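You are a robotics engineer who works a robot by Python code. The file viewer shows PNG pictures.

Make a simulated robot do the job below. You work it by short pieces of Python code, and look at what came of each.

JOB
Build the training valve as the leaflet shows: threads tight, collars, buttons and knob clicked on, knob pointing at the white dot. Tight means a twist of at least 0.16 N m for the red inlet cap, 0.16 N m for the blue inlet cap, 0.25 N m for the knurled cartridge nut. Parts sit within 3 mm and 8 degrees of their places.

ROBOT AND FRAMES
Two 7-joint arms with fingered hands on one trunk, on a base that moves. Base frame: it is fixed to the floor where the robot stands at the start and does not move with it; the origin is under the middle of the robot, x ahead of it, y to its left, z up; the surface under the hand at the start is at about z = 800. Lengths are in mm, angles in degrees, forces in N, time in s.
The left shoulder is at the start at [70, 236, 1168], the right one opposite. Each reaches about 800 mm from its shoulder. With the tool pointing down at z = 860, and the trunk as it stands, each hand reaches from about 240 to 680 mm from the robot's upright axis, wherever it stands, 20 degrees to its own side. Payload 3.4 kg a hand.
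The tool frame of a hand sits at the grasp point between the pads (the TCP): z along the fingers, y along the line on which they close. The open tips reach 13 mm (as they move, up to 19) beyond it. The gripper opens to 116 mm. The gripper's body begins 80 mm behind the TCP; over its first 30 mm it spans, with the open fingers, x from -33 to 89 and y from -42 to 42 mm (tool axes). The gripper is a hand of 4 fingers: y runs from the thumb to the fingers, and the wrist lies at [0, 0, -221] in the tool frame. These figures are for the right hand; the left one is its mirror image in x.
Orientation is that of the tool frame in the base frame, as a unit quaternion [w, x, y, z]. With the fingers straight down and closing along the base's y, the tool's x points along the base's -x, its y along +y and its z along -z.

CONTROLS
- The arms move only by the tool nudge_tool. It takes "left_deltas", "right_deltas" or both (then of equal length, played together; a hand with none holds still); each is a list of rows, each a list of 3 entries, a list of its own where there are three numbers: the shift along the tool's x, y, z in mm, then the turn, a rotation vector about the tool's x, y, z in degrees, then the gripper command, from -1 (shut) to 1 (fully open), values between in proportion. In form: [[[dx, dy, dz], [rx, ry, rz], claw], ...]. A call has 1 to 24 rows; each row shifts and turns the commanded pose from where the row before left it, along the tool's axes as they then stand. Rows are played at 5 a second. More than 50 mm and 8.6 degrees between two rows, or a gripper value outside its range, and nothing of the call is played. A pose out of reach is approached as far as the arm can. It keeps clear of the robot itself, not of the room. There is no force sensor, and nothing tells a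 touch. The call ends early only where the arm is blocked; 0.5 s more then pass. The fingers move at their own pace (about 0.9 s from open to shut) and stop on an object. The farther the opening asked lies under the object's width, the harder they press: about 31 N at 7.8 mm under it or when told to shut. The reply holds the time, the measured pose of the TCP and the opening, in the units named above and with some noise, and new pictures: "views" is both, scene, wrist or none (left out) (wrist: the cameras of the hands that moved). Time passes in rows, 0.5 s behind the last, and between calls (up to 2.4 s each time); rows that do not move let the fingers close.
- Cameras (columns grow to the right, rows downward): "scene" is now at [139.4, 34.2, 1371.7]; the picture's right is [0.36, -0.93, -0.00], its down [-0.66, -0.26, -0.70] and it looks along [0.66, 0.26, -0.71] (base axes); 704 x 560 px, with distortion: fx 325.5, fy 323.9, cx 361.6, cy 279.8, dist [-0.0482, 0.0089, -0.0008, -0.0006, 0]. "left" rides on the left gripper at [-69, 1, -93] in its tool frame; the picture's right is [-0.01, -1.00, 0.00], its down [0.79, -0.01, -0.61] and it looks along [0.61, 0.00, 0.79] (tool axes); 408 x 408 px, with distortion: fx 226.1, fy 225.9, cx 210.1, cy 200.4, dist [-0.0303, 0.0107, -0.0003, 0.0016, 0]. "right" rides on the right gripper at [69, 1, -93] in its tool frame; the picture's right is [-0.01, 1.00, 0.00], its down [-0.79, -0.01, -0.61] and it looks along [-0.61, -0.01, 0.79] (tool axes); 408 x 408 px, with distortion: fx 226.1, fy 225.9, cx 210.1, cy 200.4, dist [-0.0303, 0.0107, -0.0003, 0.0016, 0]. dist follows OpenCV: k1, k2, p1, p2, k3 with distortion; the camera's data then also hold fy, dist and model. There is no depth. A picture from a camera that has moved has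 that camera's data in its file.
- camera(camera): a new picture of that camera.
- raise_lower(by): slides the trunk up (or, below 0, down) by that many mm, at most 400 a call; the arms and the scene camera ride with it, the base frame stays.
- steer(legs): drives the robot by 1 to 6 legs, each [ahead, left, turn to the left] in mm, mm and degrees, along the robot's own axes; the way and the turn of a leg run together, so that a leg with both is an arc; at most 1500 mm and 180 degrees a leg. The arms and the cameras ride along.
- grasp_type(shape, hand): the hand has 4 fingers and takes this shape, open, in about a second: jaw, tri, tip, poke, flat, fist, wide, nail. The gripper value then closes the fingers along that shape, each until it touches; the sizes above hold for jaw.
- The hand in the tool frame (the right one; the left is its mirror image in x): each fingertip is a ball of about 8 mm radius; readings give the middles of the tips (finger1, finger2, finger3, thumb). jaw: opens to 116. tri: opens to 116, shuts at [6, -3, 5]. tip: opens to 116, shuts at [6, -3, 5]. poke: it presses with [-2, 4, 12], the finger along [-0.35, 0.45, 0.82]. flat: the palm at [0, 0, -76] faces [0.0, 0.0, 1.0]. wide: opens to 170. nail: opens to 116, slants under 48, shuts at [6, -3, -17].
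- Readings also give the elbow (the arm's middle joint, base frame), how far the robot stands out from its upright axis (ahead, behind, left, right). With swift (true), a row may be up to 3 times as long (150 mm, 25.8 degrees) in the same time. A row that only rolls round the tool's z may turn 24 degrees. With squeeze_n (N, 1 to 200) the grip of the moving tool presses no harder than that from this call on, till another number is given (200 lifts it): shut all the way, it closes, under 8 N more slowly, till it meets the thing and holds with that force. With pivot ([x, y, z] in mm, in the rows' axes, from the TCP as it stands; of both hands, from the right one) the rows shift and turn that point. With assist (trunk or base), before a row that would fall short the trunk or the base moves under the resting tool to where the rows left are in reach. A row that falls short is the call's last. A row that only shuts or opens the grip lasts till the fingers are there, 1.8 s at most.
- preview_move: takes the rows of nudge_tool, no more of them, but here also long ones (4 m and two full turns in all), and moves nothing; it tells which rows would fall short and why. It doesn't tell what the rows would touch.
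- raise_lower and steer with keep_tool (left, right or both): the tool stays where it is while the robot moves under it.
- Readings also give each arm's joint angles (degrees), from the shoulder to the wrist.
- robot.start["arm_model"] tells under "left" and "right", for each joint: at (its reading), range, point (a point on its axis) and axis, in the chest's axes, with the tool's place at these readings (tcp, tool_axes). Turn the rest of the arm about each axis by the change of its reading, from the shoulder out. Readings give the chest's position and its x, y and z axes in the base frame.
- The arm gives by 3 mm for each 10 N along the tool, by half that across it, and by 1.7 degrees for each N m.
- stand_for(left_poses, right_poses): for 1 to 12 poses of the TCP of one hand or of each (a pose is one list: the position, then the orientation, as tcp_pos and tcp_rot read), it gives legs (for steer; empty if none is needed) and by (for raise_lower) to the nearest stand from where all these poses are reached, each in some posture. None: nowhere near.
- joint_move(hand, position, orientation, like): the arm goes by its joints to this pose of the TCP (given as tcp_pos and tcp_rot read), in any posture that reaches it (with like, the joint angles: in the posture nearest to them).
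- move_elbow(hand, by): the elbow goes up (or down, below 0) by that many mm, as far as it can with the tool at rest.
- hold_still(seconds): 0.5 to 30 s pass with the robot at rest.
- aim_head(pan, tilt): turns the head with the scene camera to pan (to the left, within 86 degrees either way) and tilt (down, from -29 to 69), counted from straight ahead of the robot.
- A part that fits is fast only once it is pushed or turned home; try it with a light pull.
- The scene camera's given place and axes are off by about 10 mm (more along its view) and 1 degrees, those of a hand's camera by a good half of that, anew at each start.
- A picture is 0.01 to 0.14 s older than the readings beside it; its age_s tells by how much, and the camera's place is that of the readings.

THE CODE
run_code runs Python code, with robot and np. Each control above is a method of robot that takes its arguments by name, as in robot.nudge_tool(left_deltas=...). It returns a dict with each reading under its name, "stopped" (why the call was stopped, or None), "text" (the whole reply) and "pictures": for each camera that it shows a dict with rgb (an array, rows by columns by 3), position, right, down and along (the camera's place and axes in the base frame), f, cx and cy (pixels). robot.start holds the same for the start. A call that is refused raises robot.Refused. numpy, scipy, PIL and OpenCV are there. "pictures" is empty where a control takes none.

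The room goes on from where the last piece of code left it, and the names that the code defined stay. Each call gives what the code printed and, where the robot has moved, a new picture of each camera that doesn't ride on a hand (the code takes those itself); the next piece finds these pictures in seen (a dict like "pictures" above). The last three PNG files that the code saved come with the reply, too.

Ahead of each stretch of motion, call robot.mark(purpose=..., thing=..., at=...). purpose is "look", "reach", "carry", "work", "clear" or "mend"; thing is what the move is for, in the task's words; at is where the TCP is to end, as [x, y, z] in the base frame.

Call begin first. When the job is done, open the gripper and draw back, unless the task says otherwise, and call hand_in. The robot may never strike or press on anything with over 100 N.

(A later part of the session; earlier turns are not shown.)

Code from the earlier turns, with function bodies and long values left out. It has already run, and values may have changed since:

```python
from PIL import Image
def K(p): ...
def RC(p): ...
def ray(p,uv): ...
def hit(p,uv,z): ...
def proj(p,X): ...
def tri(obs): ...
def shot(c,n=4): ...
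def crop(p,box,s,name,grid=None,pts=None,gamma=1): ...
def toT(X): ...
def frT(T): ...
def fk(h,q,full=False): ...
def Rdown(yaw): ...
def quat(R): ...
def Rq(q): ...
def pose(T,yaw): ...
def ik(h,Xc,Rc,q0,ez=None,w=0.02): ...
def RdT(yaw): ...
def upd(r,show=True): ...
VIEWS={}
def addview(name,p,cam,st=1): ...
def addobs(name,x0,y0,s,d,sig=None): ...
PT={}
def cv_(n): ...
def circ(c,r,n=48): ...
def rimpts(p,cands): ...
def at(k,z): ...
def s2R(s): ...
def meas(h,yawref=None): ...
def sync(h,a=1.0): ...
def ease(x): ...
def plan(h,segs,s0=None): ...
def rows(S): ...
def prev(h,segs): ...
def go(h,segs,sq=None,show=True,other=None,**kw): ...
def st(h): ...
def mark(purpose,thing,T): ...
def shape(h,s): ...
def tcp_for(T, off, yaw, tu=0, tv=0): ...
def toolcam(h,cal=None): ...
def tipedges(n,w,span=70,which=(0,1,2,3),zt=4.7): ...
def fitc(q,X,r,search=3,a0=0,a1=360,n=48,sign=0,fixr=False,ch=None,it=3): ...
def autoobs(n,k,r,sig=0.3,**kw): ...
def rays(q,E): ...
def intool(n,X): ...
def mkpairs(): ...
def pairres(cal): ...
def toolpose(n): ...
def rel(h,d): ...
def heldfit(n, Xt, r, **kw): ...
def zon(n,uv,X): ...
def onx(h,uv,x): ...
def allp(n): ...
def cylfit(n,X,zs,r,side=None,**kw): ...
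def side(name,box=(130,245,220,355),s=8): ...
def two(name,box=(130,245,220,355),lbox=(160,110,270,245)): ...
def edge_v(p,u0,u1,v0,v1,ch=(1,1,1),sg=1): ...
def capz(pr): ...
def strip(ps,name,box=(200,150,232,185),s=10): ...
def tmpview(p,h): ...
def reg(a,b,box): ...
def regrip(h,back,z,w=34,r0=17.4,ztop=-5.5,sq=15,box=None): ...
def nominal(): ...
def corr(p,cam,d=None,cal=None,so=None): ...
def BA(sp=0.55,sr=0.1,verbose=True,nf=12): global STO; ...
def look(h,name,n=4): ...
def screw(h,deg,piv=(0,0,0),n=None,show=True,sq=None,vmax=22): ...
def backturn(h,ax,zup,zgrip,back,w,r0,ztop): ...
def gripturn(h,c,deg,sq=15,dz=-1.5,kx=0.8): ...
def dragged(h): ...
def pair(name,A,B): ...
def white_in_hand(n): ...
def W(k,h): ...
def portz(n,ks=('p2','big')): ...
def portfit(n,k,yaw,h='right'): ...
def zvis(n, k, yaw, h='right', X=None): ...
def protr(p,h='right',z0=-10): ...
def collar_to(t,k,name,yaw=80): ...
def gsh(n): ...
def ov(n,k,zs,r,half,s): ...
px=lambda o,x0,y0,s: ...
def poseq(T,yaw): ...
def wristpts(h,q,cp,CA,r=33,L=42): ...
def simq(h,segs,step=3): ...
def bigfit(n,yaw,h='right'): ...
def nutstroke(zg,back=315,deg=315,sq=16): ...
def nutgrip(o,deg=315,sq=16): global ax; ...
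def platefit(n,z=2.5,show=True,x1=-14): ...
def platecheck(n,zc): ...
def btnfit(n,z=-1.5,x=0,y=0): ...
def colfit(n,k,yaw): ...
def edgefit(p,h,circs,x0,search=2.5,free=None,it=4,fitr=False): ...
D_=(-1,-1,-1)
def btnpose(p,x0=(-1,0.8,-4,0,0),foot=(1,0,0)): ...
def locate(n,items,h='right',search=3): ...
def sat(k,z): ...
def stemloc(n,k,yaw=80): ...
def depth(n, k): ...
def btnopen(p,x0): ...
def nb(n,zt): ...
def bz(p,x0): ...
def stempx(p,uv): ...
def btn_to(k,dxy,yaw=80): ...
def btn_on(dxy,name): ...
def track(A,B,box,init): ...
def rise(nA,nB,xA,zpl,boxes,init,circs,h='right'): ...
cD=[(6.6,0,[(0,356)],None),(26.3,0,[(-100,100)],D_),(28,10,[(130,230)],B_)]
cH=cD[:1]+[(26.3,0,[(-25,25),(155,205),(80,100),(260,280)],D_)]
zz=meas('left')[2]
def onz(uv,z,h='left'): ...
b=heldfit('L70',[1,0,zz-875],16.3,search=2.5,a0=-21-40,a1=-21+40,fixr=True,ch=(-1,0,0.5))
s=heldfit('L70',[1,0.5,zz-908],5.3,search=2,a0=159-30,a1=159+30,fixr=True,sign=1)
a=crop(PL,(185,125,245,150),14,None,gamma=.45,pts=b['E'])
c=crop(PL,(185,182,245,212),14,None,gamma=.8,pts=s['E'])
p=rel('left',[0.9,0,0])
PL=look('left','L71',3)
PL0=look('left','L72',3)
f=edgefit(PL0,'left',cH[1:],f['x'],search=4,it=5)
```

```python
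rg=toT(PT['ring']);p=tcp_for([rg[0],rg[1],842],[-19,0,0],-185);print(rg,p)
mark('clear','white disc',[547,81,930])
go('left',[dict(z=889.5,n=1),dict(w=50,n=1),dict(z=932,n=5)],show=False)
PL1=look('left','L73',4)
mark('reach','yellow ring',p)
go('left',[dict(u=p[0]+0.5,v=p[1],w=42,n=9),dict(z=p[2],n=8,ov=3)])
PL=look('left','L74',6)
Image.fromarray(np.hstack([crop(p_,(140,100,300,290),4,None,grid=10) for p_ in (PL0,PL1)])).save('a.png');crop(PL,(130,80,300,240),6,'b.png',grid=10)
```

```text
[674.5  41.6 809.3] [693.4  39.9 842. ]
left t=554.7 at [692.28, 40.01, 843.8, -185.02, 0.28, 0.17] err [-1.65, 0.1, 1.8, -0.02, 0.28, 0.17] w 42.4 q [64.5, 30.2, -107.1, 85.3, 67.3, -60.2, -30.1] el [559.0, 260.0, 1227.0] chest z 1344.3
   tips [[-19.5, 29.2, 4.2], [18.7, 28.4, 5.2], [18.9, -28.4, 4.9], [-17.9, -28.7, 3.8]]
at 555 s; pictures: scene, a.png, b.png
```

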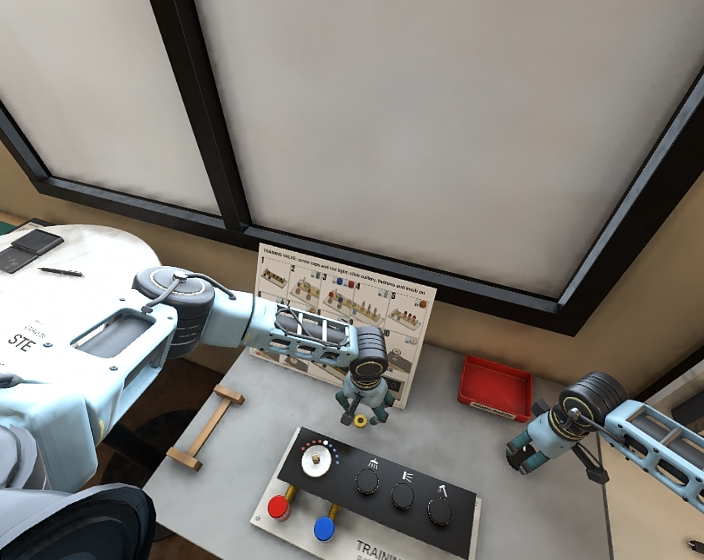

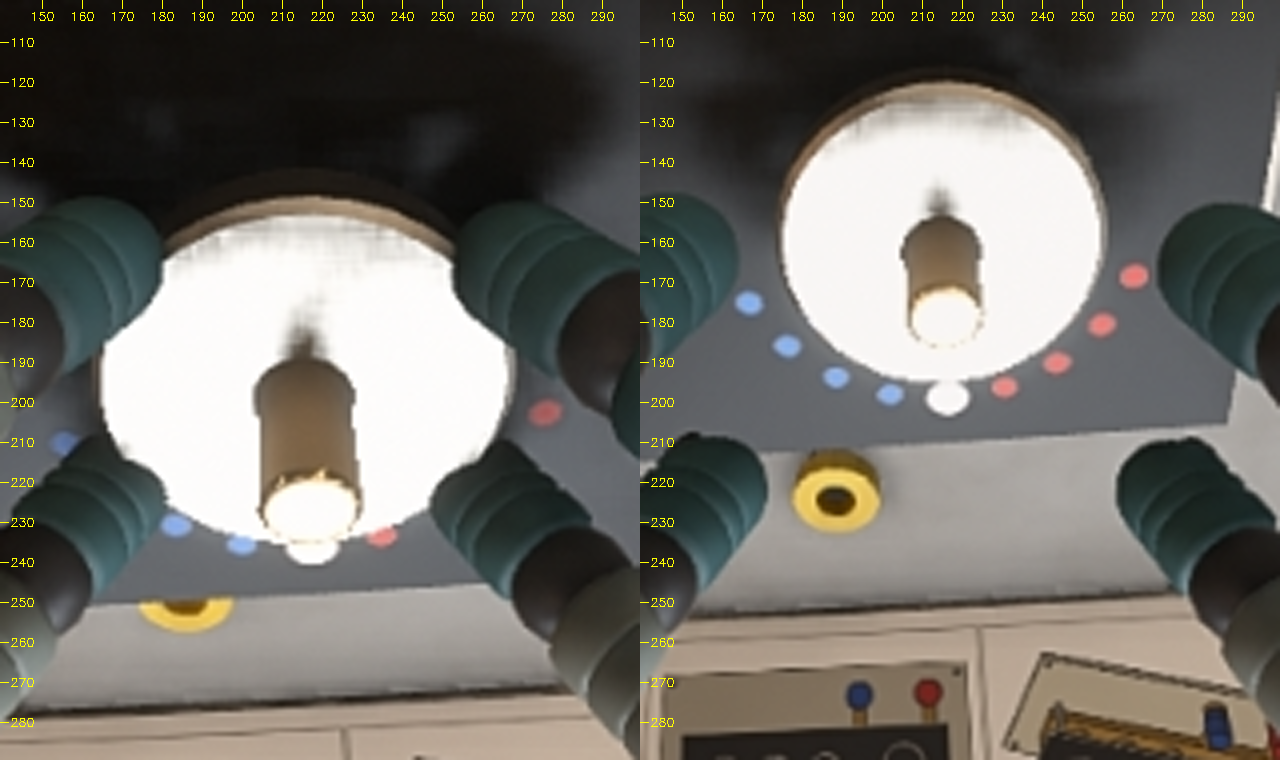

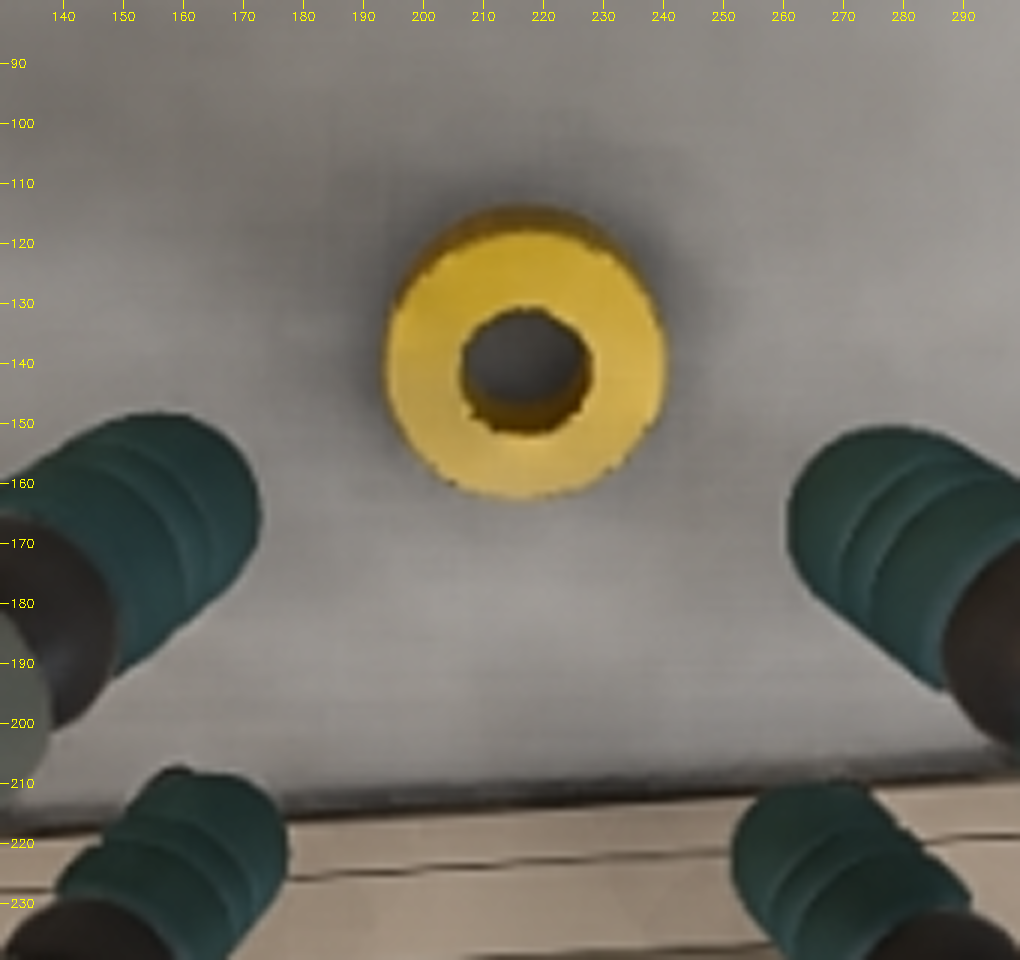

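```python
fd=edgefit(VIEWS['L73']['p'],'left',[(26.3,0,[(-100,-15),(15,100),(130,230)],D_)],[0,0,46,0,0],search=4,free=[0,1,2],it=6);print('disc top in tool',fd['x'],'world',toT(VIEWS['L73']['tcp'][0])[2]-fd['x'][2])
l73=px({'b0':(749-640,303),'r0':(1133-640,277),'wd':(948-640,398)},140,100,4)
for z in (54,56,58): print(z,np.linalg.norm(onz(l73['b0'],z)-onz(l73['r0'],z)).round(2),onz(l73['wd'],z))
print('dot span on stand',np.linalg.norm(np.array([384.8,363.4])-[456.5,363.7]))
for z in (32,33.5,35):
    o=heldfit('L74',[-18,0,z],14.3,search=4,ch=(-1,-1,1));h=heldfit('L74',[-18,0,z],6.7,search=4,sign=1);print(z,o['t'],round(o['r'],2),h['t'],round(h['r'],2))
print('table',intool('L74',frT([674,41,800.8])))
D=rays(toolcam('left'),np.array([[217,113.3]]))[0];t=toolcam('left');print('foot z',(t['position']+D*(h['t'][0]-14.4-t['position'][0])/D[0]))
X=tri([(cv_('L74'),h['uv']),(cv_('L55'),np.array([179.3,280.8])),(cv_('R74'),np.array([265.3,283.7]))]);print(toT(X[0]),X[1])
```

```text
disc top in tool [-0.  -0.2 42.7  0.   0. ] world 889.3566993962604
54 71.27 [38.1 -3.  54. ]
56 72.24 [39.6 -3.1 56. ]
58 73.22 [41.1 -3.2 58. ]
dot span on stand 71.70062761231591
32 [-19.5  -0.6  32. ] 13.37 [-19.3  -0.7  32. ] 6.45
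33.5 [-18.9  -0.7  33.5] 13.53 [-18.7  -0.7  33.5] 6.51
35 [-18.2  -0.7  35. ] 13.69 [-18.1  -0.8  35. ] 6.6
table [-18.3   1.3  43.5]
foot z [-32.5  -0.4  42.3]
[674.8  43.1 809. ] [array([0.1, 0.4]), array([0.8, 0.1]), array([ 1. , -0.3])]
at 555 s; pictures: none, as the robot has not moved
```

```python
p=rel('left',[0.4,-0.7,33.6]);mark('reach','yellow ring',p)
go('left',[dict(u=p[0],v=p[1],w=36,n=3),dict(z=p[2]+5,n=5,ov=3),dict(z=p[2],n=2),dict(n=1)],sq=9)
PL=look('left','L75',5)
cR=[(6.55,0,[(0,356)],(1,1,0)),(13.6,0,[(0,356)],(-1,-1,1))]
f=edgefit(PL,'left',cR,[-19,0,3,0,0],search=4,free=[0,1,2],it=6);print(np.round(f['x'],2),f['res'])
crop(PL,(140,110,300,240),6,'a.png',grid=10,pts=np.r_[f['M'],proj(toolcam('left'),np.array([[-19,26,4.5],[-19,-26,4.5]]))])
```

```text
left t=556.4 at [694.04, 39.86, 813.3, -185.14, 0.22, -0.05] err [-0.34, -0.71, 4.9, -0.14, 0.22, -0.05] w 36.1 q [60.8, 27.2, -107.3, 78.4, 66.4, -56.8, -32.2] el [557.0, 247.0, 1214.0] chest z 1342.9
   tips [[-19.1, 26.5, 4.1], [19.0, 26.2, 4.1], [19.1, -25.7, 5.0], [-18.2, -25.4, 4.8]]
[-19.3  -0.3   3.4   0.    0. ] 0.19981841706262943
at 556 s; pictures: scene, a.png
```

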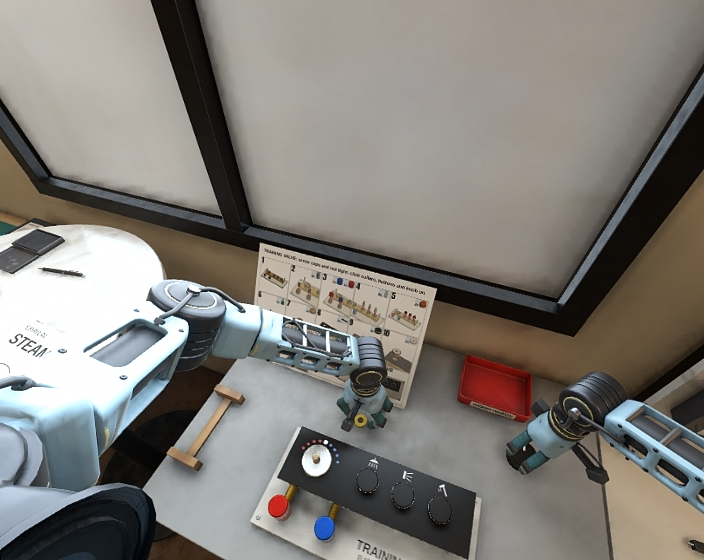

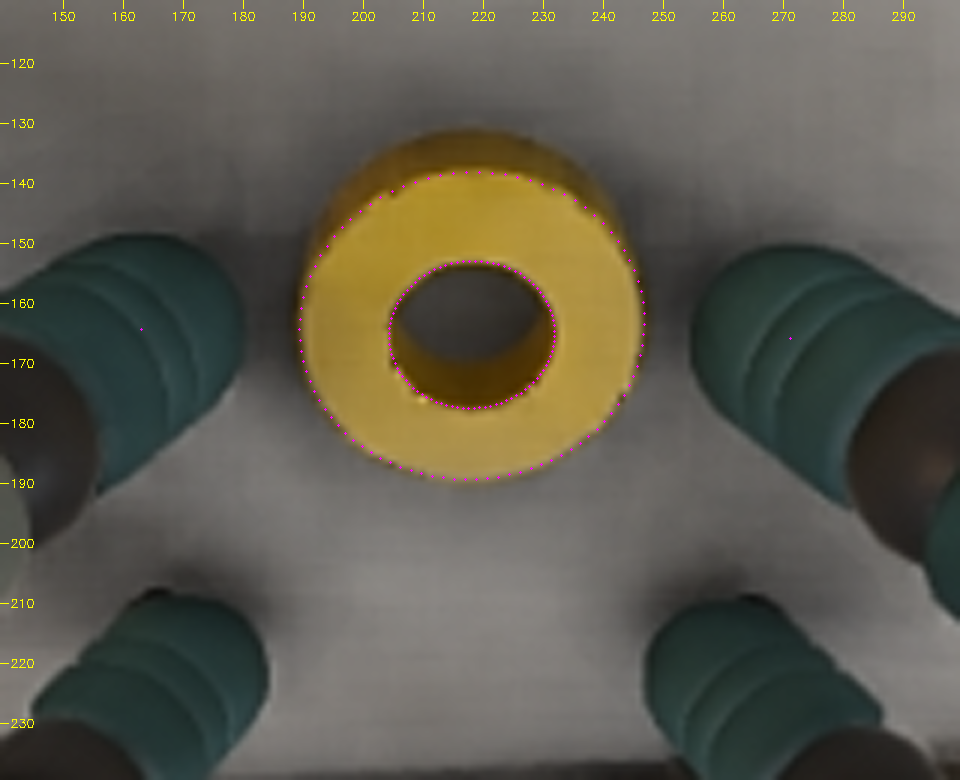

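```python
cR2=[(6.55,0,[(0,356)],(1,1,0)),(13.6,0,[(-50,50),(130,230)],(-1,-1,1)),(13.6,9,[(135,225)],(-1,-1,2))]
go('left',[dict(w=0,n=1),dict(n=2)],sq=9)
PL=look('left','L76',4);f=edgefit(PL,'left',cR2,f['x'],search=3,it=6);print(np.round(f['x'],2),f['sd'],f['res'])
mark('carry','yellow ring',[694,40,824])
go('left',[dict(dz=14,n=4),dict(n=1)])
PL2=look('left','L77',4);f=edgefit(PL2,'left',cR2,f['x'],search=5,it=6);print(np.round(f['x'],2),f['sd'],f['res'])
Image.fromarray(np.hstack([crop(p_,(160,115,280,240),6,None,grid=10,pts=m) for p_,m in ((PL,None),(PL2,f['M']))])).save('a.png')
```

```text
left t=557.7 at [693.68, 40.32, 813.2, -184.91, 0.47, 0.01] err [-0.7, -0.25, 4.8, 0.09, 0.47, 0.01] w 22.3 q [60.9, 27.1, -107.3, 78.4, 66.3, -57.0, -32.0] el [559.0, 245.0, 1211.0] chest z 1342.7
   tips [[-19.8, 22.9, 4.1], [19.4, 15.8, 3.7], [18.2, -19.0, 4.9], [-18.4, -18.9, 5.1]]
[-19.4   1.6   3.8   0.2   0.9] [0.1 0.  0.2 0.6 0.3] 0.19727057614760254
left t=558.9 at [693.33, 40.24, 823.4, -185.02, 0.36, 0.03] err [-1.05, -0.33, 1.0, -0.02, 0.36, 0.03] w 17.7 q [61.8, 28.4, -106.9, 80.9, 66.4, -58.1, -31.5] el [555.0, 253.0, 1216.0] chest z 1343.8
   tips [[-19.3, 20.9, 4.5], [18.4, 3.7, 2.5], [18.6, -7.6, 1.8], [-17.7, -15.9, 4.1]]
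[-19.6   2.3   3.4   1.3   0.4] [0.1 0.  0.2 0.6 0.3] 0.211487127356709
at 559 s; pictures: scene, a.png
```

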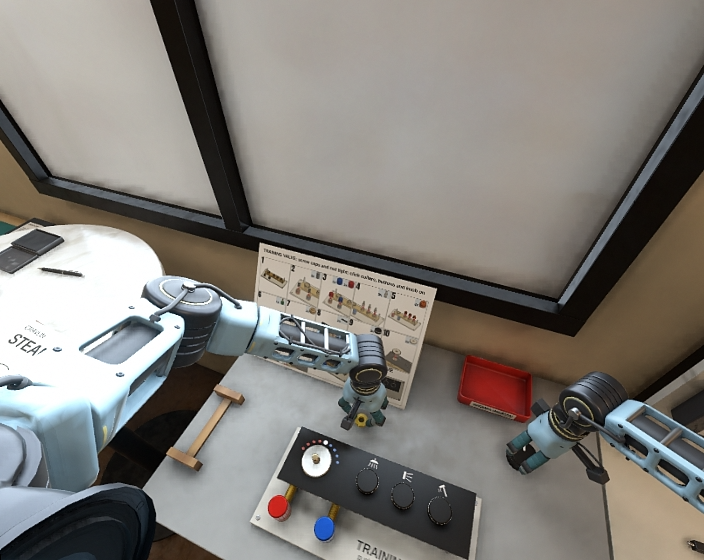

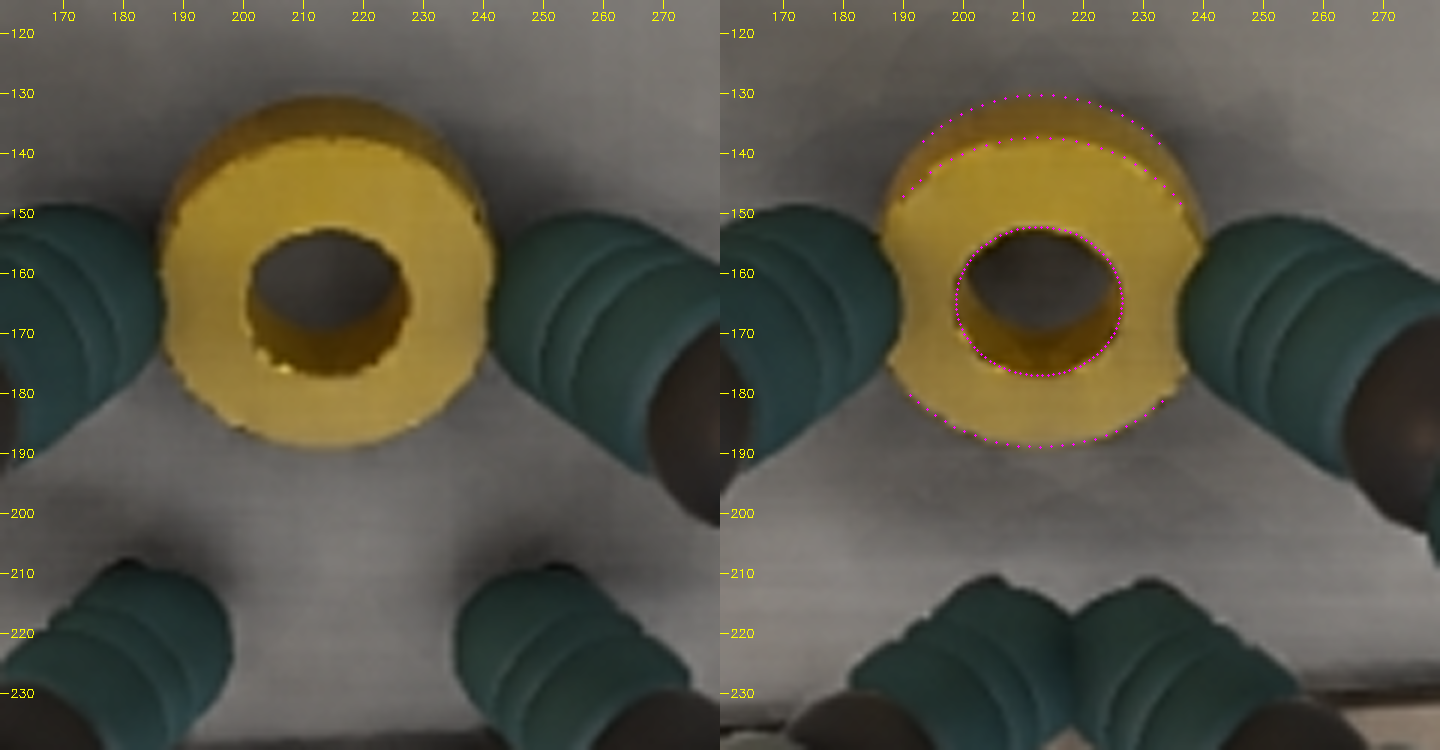

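```python
p=tcp_for([547.1+1.3,80.6-0.3,912.5],[f['x'][0],f['x'][1],12.4],-185);print(p)
mark('carry','yellow ring',p)
go('left',[dict(z=p[2]+1,n=10),dict(u=p[0],v=p[1],n=10,ov=3),dict(z=p[2],n=2,ov=2)])
PL=look('left','L78',6);f=edgefit(PL,'left',cR2[:2],f['x'],search=4,it=6);print(np.round(f['x'],2),f['res'])
crop(PL,(150,90,280,220),8,'a.png',grid=10,pts=f['M'])
```

```text
[568.1  80.9 924.9]
left t=562.8 at [566.37, 82.14, 926.5, -185.02, 0.36, 0.03] err [-1.7, 1.28, 1.6, -0.02, 0.36, 0.03] w 17.8 q [70.1, 54.1, -111.6, 127.3, 55.8, -69.3, -12.7] el [503.0, 352.0, 1272.0] chest z 1344.3
   tips [[-19.3, 20.9, 4.5], [18.8, 4.0, 1.0], [18.6, -7.6, 1.8], [-17.7, -15.9, 4.1]]
[-19.6   2.3   3.6   3.1   0.6] 0.22350552389869757
at 563 s; pictures: scene, a.png
```

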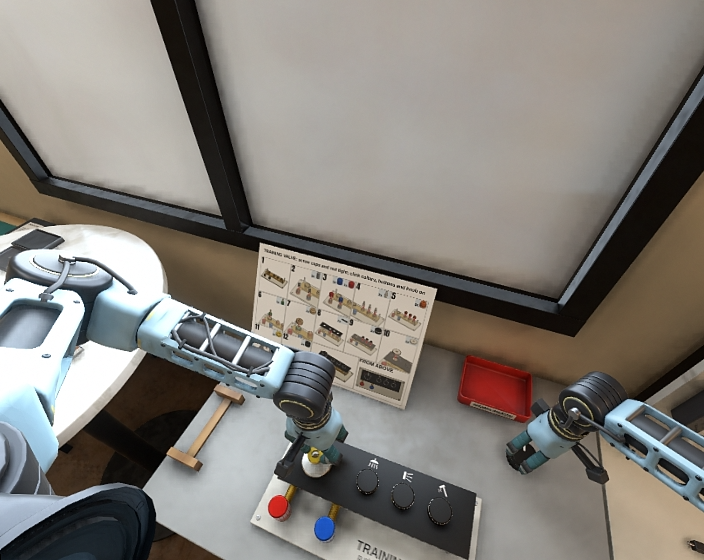

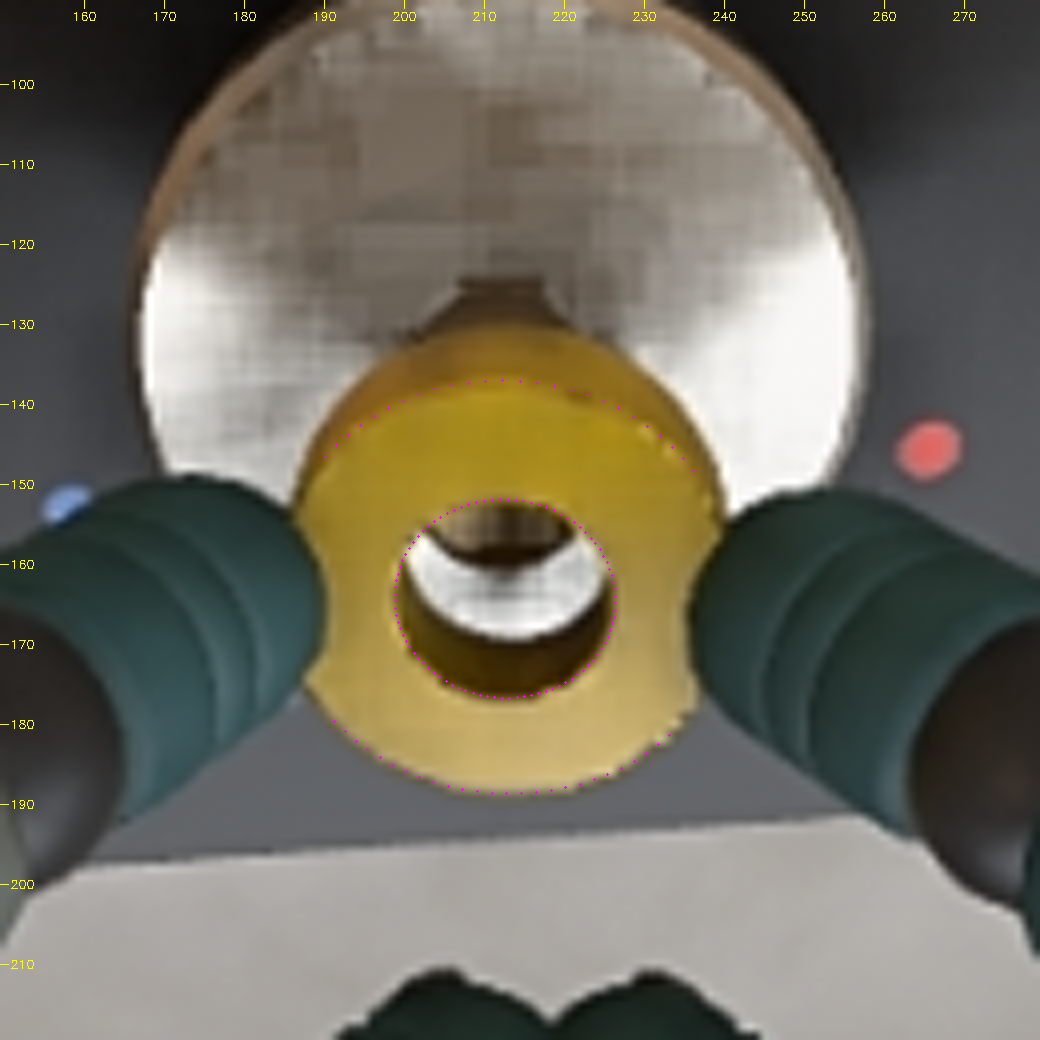

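```python
print(cR2)
p=look('left','L79',6)
o=edgefit(p,'left',cR2,[-19.6,2.3,3.6,0,0],search=2)
print(o['x'].round(2),o['res'],o['sd'].round(2))
for r in (5.3,5.6,5.9):
    f=heldfit('L79',[-19.5,2.5,18.3],r,search=2,a0=159-30,a1=159+30,fixr=True,sign=1)
    print(r,f['t'].round(2),f['res'].round(2))
crop(p,(160,115,265,220),8,'a.png',grid=10)
crop(p,(160,115,265,220),8,'b.png',grid=10,pts=np.vstack([o['M'],f['E']]))
crop(p,(0,0,408,408),2,'c.png')
```

```text
[(6.55, 0, [(0, 356)], (1, 1, 0)), (13.6, 0, [(-50, 50), (130, 230)], (-1, -1, 1)), (13.6, 9, [(135, 225)], (-1, -1, 2))]
[-19.4   2.3   3.9   2.5   1. ] 0.204239825497455 [0.1 0.1 0.2 0.7 0.4]
5.3 [-19.4   2.3  18.3] 0.1
5.6 [-19.7   2.3  18.3] 0.07
5.9 [-20.    2.3  18.3] 0.06
at 563 s; pictures: a.png, b.png, c.png
```

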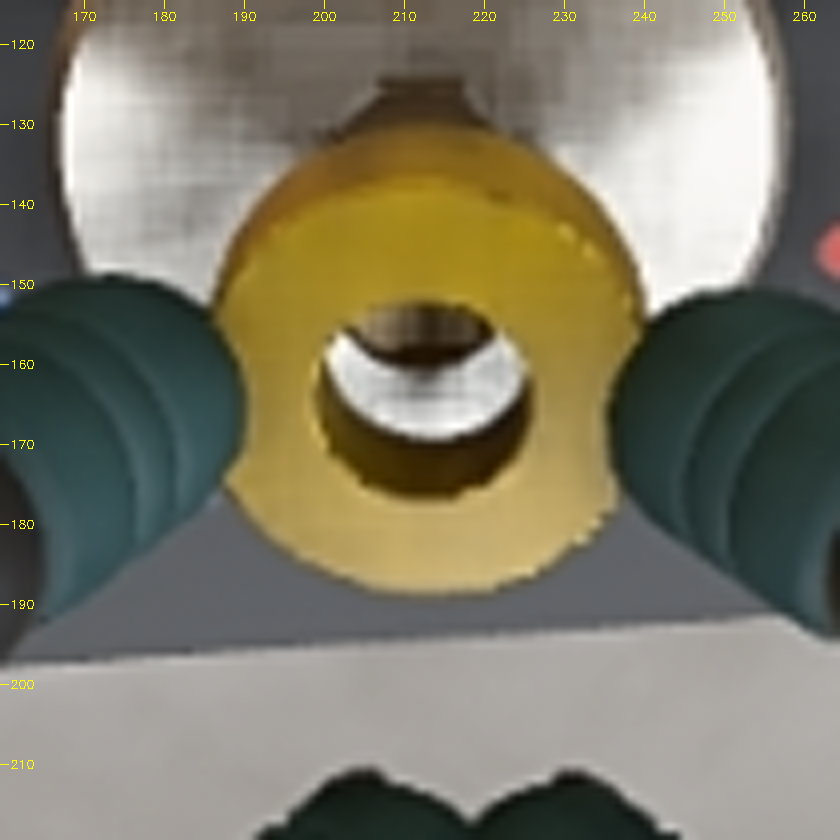

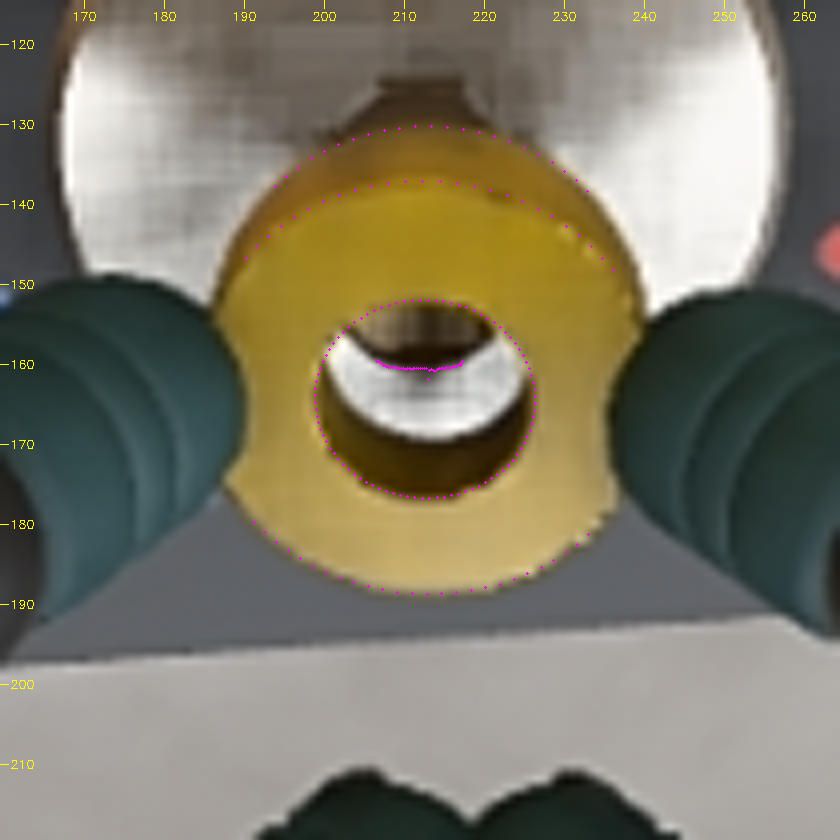

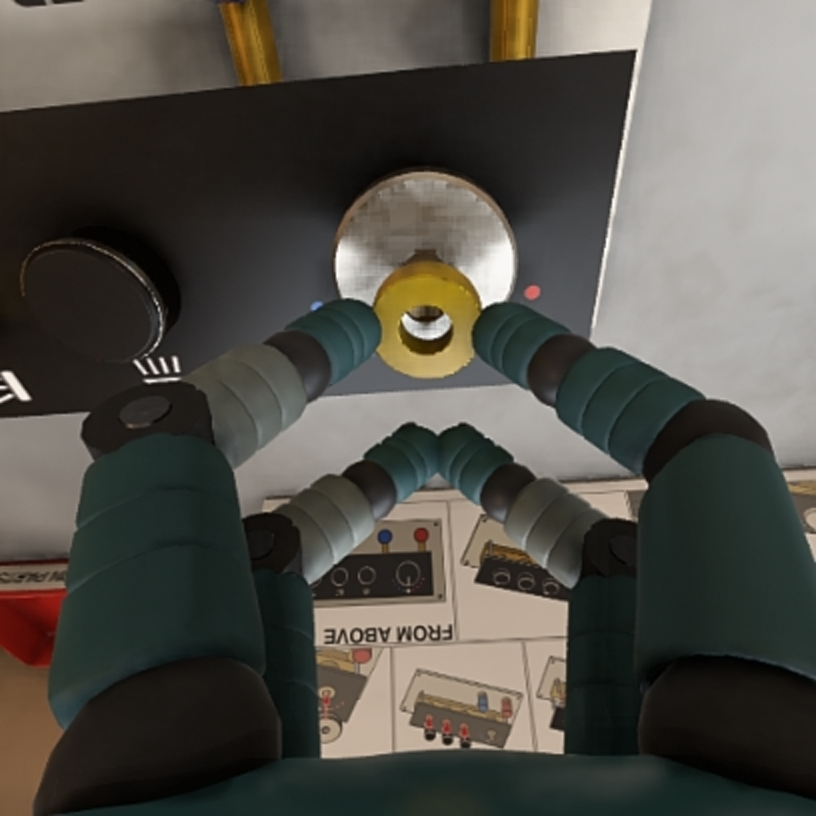

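```python
mark('carry','yellow ring',[566.4,81.5,901])
t=rel('left',[-0.4,0.2,11])
go('left',[dict(p=t,n=4)])
p=look('left','L80',4)
o=edgefit(p,'left',cR2,[-19.4,2.3,3.9,2,1],search=2)
print(o['x'].round(2),o['res'],o['sd'].round(2))
crop(p,(150,95,275,220),7,'a.png',grid=10)
```

```text
left t=564.0 at [565.97, 81.66, 917.5, -185.14, 0.33, 0.39] err [-1.69, 0.96, 3.6, -0.14, 0.33, 0.39] w 17.0 q [69.1, 53.1, -111.8, 125.6, 55.2, -68.4, -13.0] el [505.0, 349.0, 1268.0] chest z 1345.7
   tips [[-18.8, 14.9, 2.7], [18.8, 4.0, 1.0], [19.2, -8.1, 2.1], [-18.3, -15.2, 2.7]]
[-17.5   3.   11.4  15.7  12.3] 0.3079406429842403 [0.1 0.  0.2 0.8 0.5]
at 564 s; pictures: scene, a.png
```

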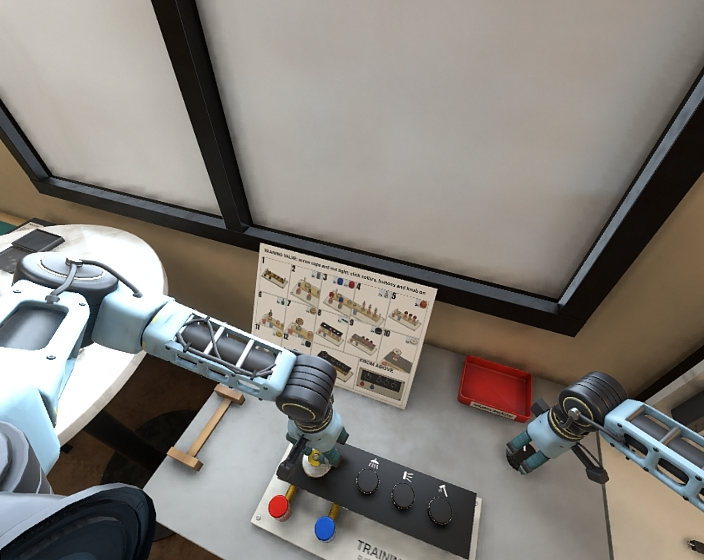

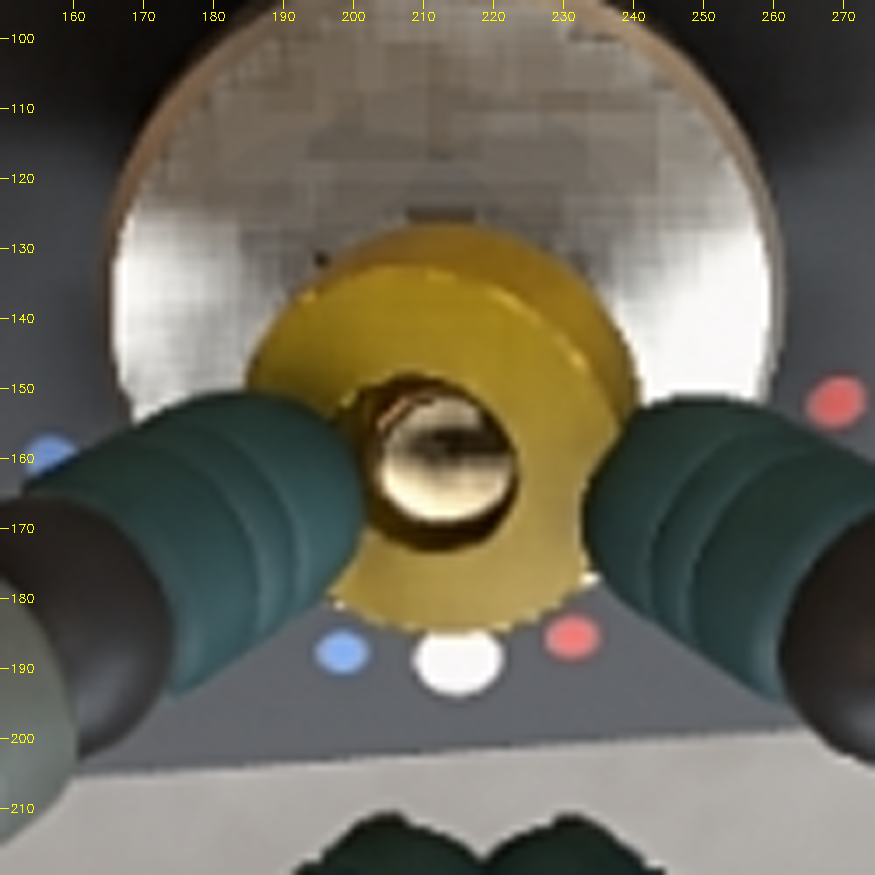

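```python
p=look('left','L81',6)
c2=[(6.55,0,[(60,290)],(1,1,0)),(13.6,0,[(-35,35),(135,225)],(-1,-1,1)),(13.6,9,[(150,240)],(-1,-1,2))]
o=edgefit(p,'left',c2,[-19,3,10,15,8],search=3)
print(o['x'].round(2),o['res'],o['sd'].round(2))
f=heldfit('L81',[-19.5,2.3,10],4.8,search=3,sign=-1);print(f['t'].round(2),f['r'],f['res'])
crop(p,(170,115,255,200),10,'a.png',grid=10,pts=np.vstack([o['M'],f['E']]))
crop(p,(170,115,255,200),10,'b.png',grid=10,gamma=.6)
s=shot('scene',6)
crop(s,(280,420,360,490),10,'c.png',grid=10,gamma=.8)
st('left')
```

```text
[-20.9   3.6   4.9  14.6   1.1] 0.21379137505042628 [0.1 0.  0.3 0.7 0.4]
[-18.5   1.9  10. ] 4.672464515265878 0.11852656567405595
left t=564.0 at [565.97, 81.66, 917.5, -185.14, 0.33, 0.39] err [-1.69, 0.96, 3.6, -0.14, 0.33, 0.39] w 17.0 q [69.1, 53.1, -111.8, 125.6, 55.2, -68.4, -13.0] el [505.0, 349.0, 1268.0] chest z 1345.7
   tips [[-18.8, 14.9, 2.7], [18.8, 4.0, 1.0], [19.2, -8.1, 2.1], [-18.3, -15.2, 2.7]]
at 564 s; pictures: a.png, b.png, c.png
```

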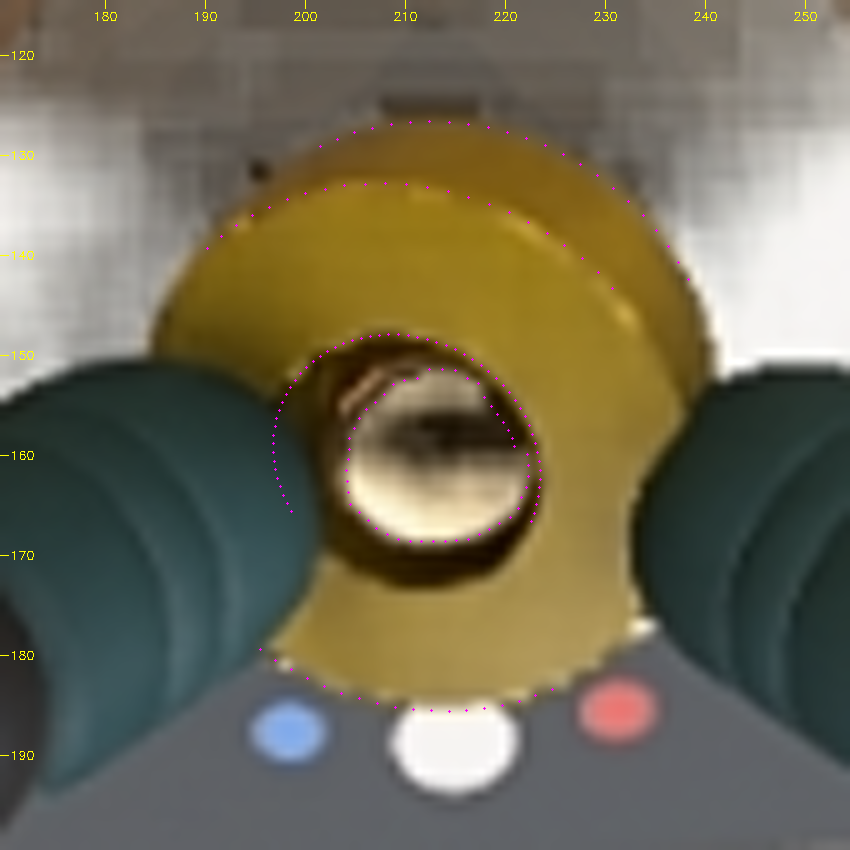

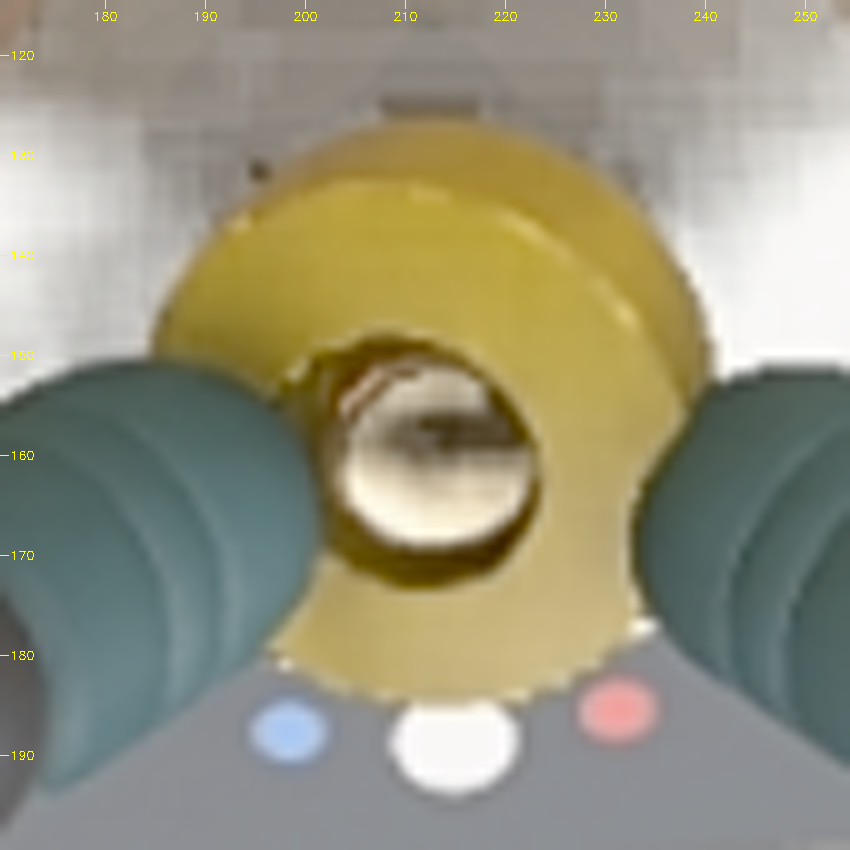

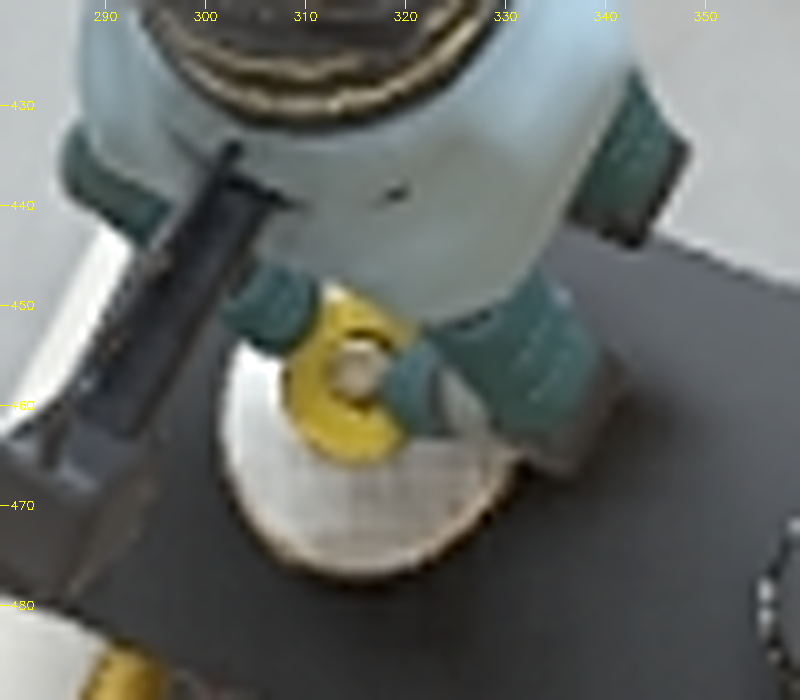

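```python
mark('mend','yellow ring',[566,81.7,918])
go('left',[dict(dz=2.5,n=2),dict(w=36,n=4,ov=1)])
p=look('left','L82',6)
crop(p,(150,85,275,210),7,'a.png',grid=10)
```

```text
left t=565.9 at [566.07, 81.08, 917.4, -185.02, 0.25, 0.06] err [-1.59, 0.38, 1.0, -0.02, 0.25, 0.06] w 35.8 q [69.0, 53.2, -111.8, 125.8, 54.9, -68.5, -12.6] el [505.0, 349.0, 1268.0] chest z 1344.0
   tips [[-18.5, 26.0, 3.2], [19.1, 26.1, 5.1], [19.1, -26.1, 4.4], [-18.6, -26.0, 4.5]]
at 566 s; pictures: scene, a.png
```

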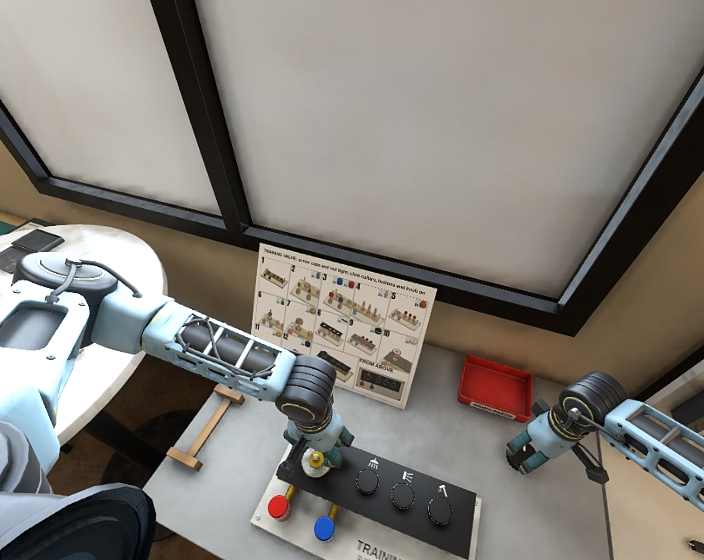

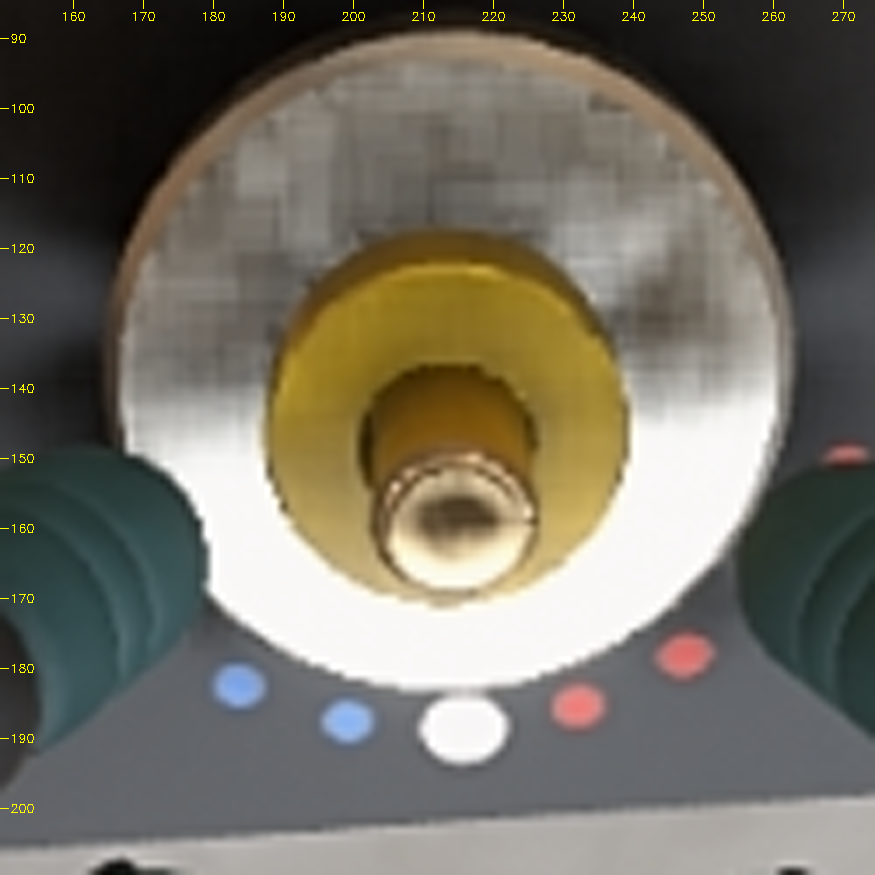

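```python
p=VIEWS['L82']['p']
c2=[(13.6,0,[(-75,-30),(30,75),(100,260)],(-1,-1,1)),(13.6,9,[(135,225)],(-1,-1,2)),(6.55,0,[(110,250)],(1,1,0))]
o=edgefit(p,'left',c2,[-19.5,1.8,19,0,0],search=3)
print('ring',o['x'].round(2),o['res'],o['sd'].round(2))
print(cD,cH)
o2=edgefit(p,'left',[(27.5,0,[(-50,-15),(15,50),(110,250)],(-1,-1,-1))],[-19.5,1.5,28.5,0,0],search=3,free=[1,2],fitr=True)
print('disc',o2['x'].round(2),o2['r'],o2['res'])
for z in (7,8,9,10):
    f=heldfit('L82',[-19.5,1.3,z],4.8,search=2,sign=-1,a0=-21-100,a1=-21+100);print(z,f['t'].round(2),f['r'],f['res'])
crop(p,(150,85,275,210),7,'a.png',grid=10,pts=np.vstack([o['M'],o2['M']]))
s=shot('scene',6)
crop(s,(280,420,360,490),10,'c.png',grid=10,gamma=.8)
print([k for k in VIEWS if k[0]=='L'][-12:])
```

```text
ring [-20.4   1.7  20.    1.7  17. ] 0.28263831312938437 [0.2 0.1 0.5 1.  0.4]
[(6.6, 0, [(0, 356)], None), (26.3, 0, [(-100, 100)], (-1, -1, -1)), (28, 10, [(130, 230)], (1, 1, 1))] [(6.6, 0, [(0, 356)], None), (26.3, 0, [(-25, 25), (155, 205), (80, 100), (260, 280)], (-1, -1, -1))]
disc [-19.5   1.4  31.7   0.    0. ] [27.9] 0.10314729262786898
7 [-19.8   1.    7. ] 4.834697219333104 0.12861515795422931
8 [-19.3   1.    8. ] 4.870427684629179 0.12409485156968006
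9 [-18.8   0.9   9. ] 4.987307997522832 0.1118936442216769
10 [-18.3   0.8  10. ] 5.025462628305255 0.11218206122957192
['L71', 'L72', 'L73', 'L74', 'L75', 'L76', 'L77', 'L78', 'L79', 'L80', 'L81', 'L82']
at 566 s; pictures: a.png, c.png
```

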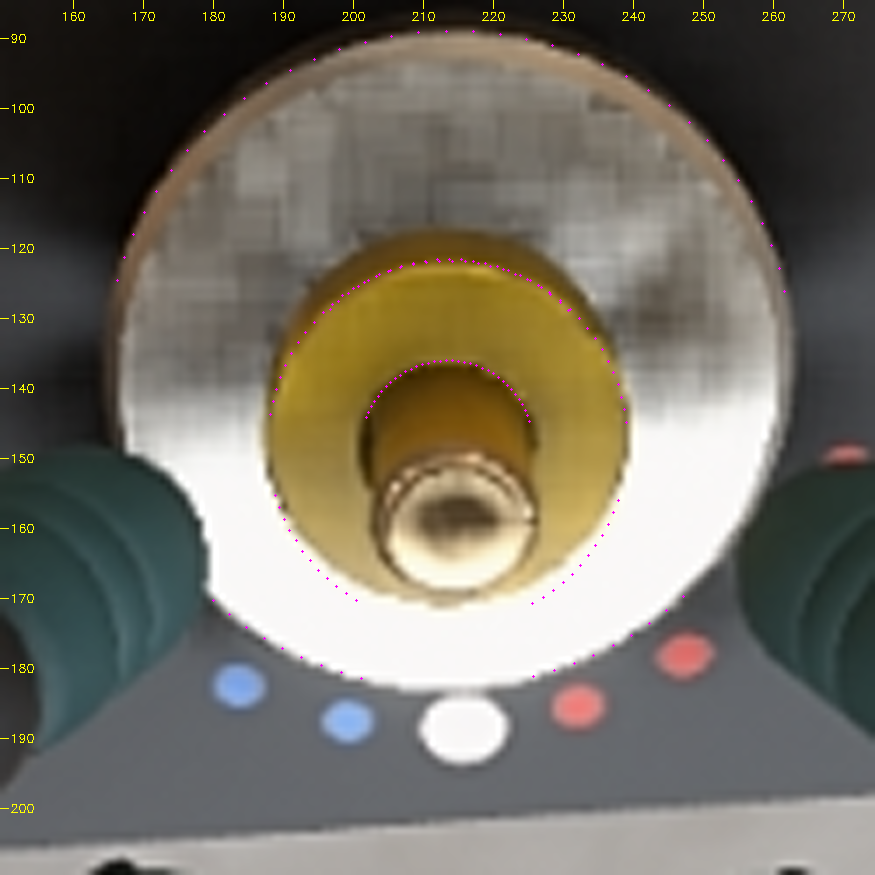

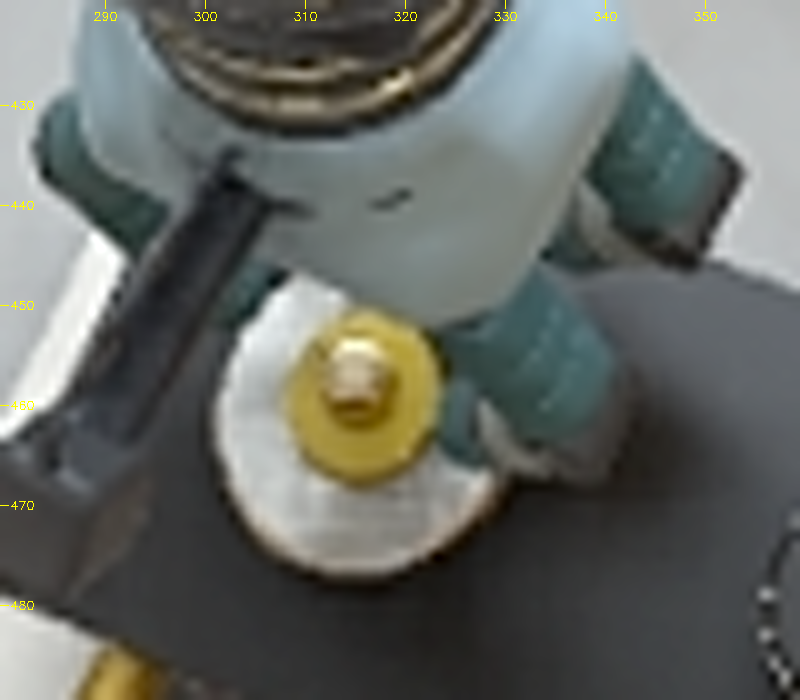

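```python
p=VIEWS['L82']['p']
c2=[(13.6,0,[(-80,-30),(30,80)],(-1,-1,1)),(13.6,0,[(100,260)],(-1,-1,0)),(13.6,9,[(140,220)],(0,0,1)),(6.55,0,[(110,250)],(1,1,0))]
c2[0]=(13.6,0,[(-80,-30),(30,80)],(0,0,1))
o=edgefit(p,'left',c2,[-20.3,1.8,20.5,0,0],search=1.5)
print('ring',o['x'].round(2),o['res'],o['sd'].round(2))
o3=edgefit(p,'left',c2,[-20.3,1.8,20.5,0,0],search=1.5,free=[0,1,2])
print('ring level',o3['x'].round(2),o3['res'],o3['sd'].round(2))
o2=edgefit(p,'left',[(26.3,0,[(-45,-15),(15,45),(85,120),(240,275)],(-1,-1,-1))],[-19.5,1.5,29,0,0],search=2,free=[0,1,2])
print('disc',o2['x'].round(2),o2['r'],o2['res'])
crop(p,(150,85,275,210),7,'a.png',grid=10,pts=np.vstack([o3['M'],o2['M']]))
```

```text
ring [-21.    1.8  19.5  -0.3   1.3] 0.18695162650461442 [0.1 0.  0.2 0.6 0.4]
ring level [-21.1   1.8  19.2   0.    0. ] 0.20136946884591014 [0.1 0.  0.2]
disc [-19.8   1.5  28.4   0.    0. ] [26.3] 0.10031684230627438
at 566 s; pictures: a.png
```

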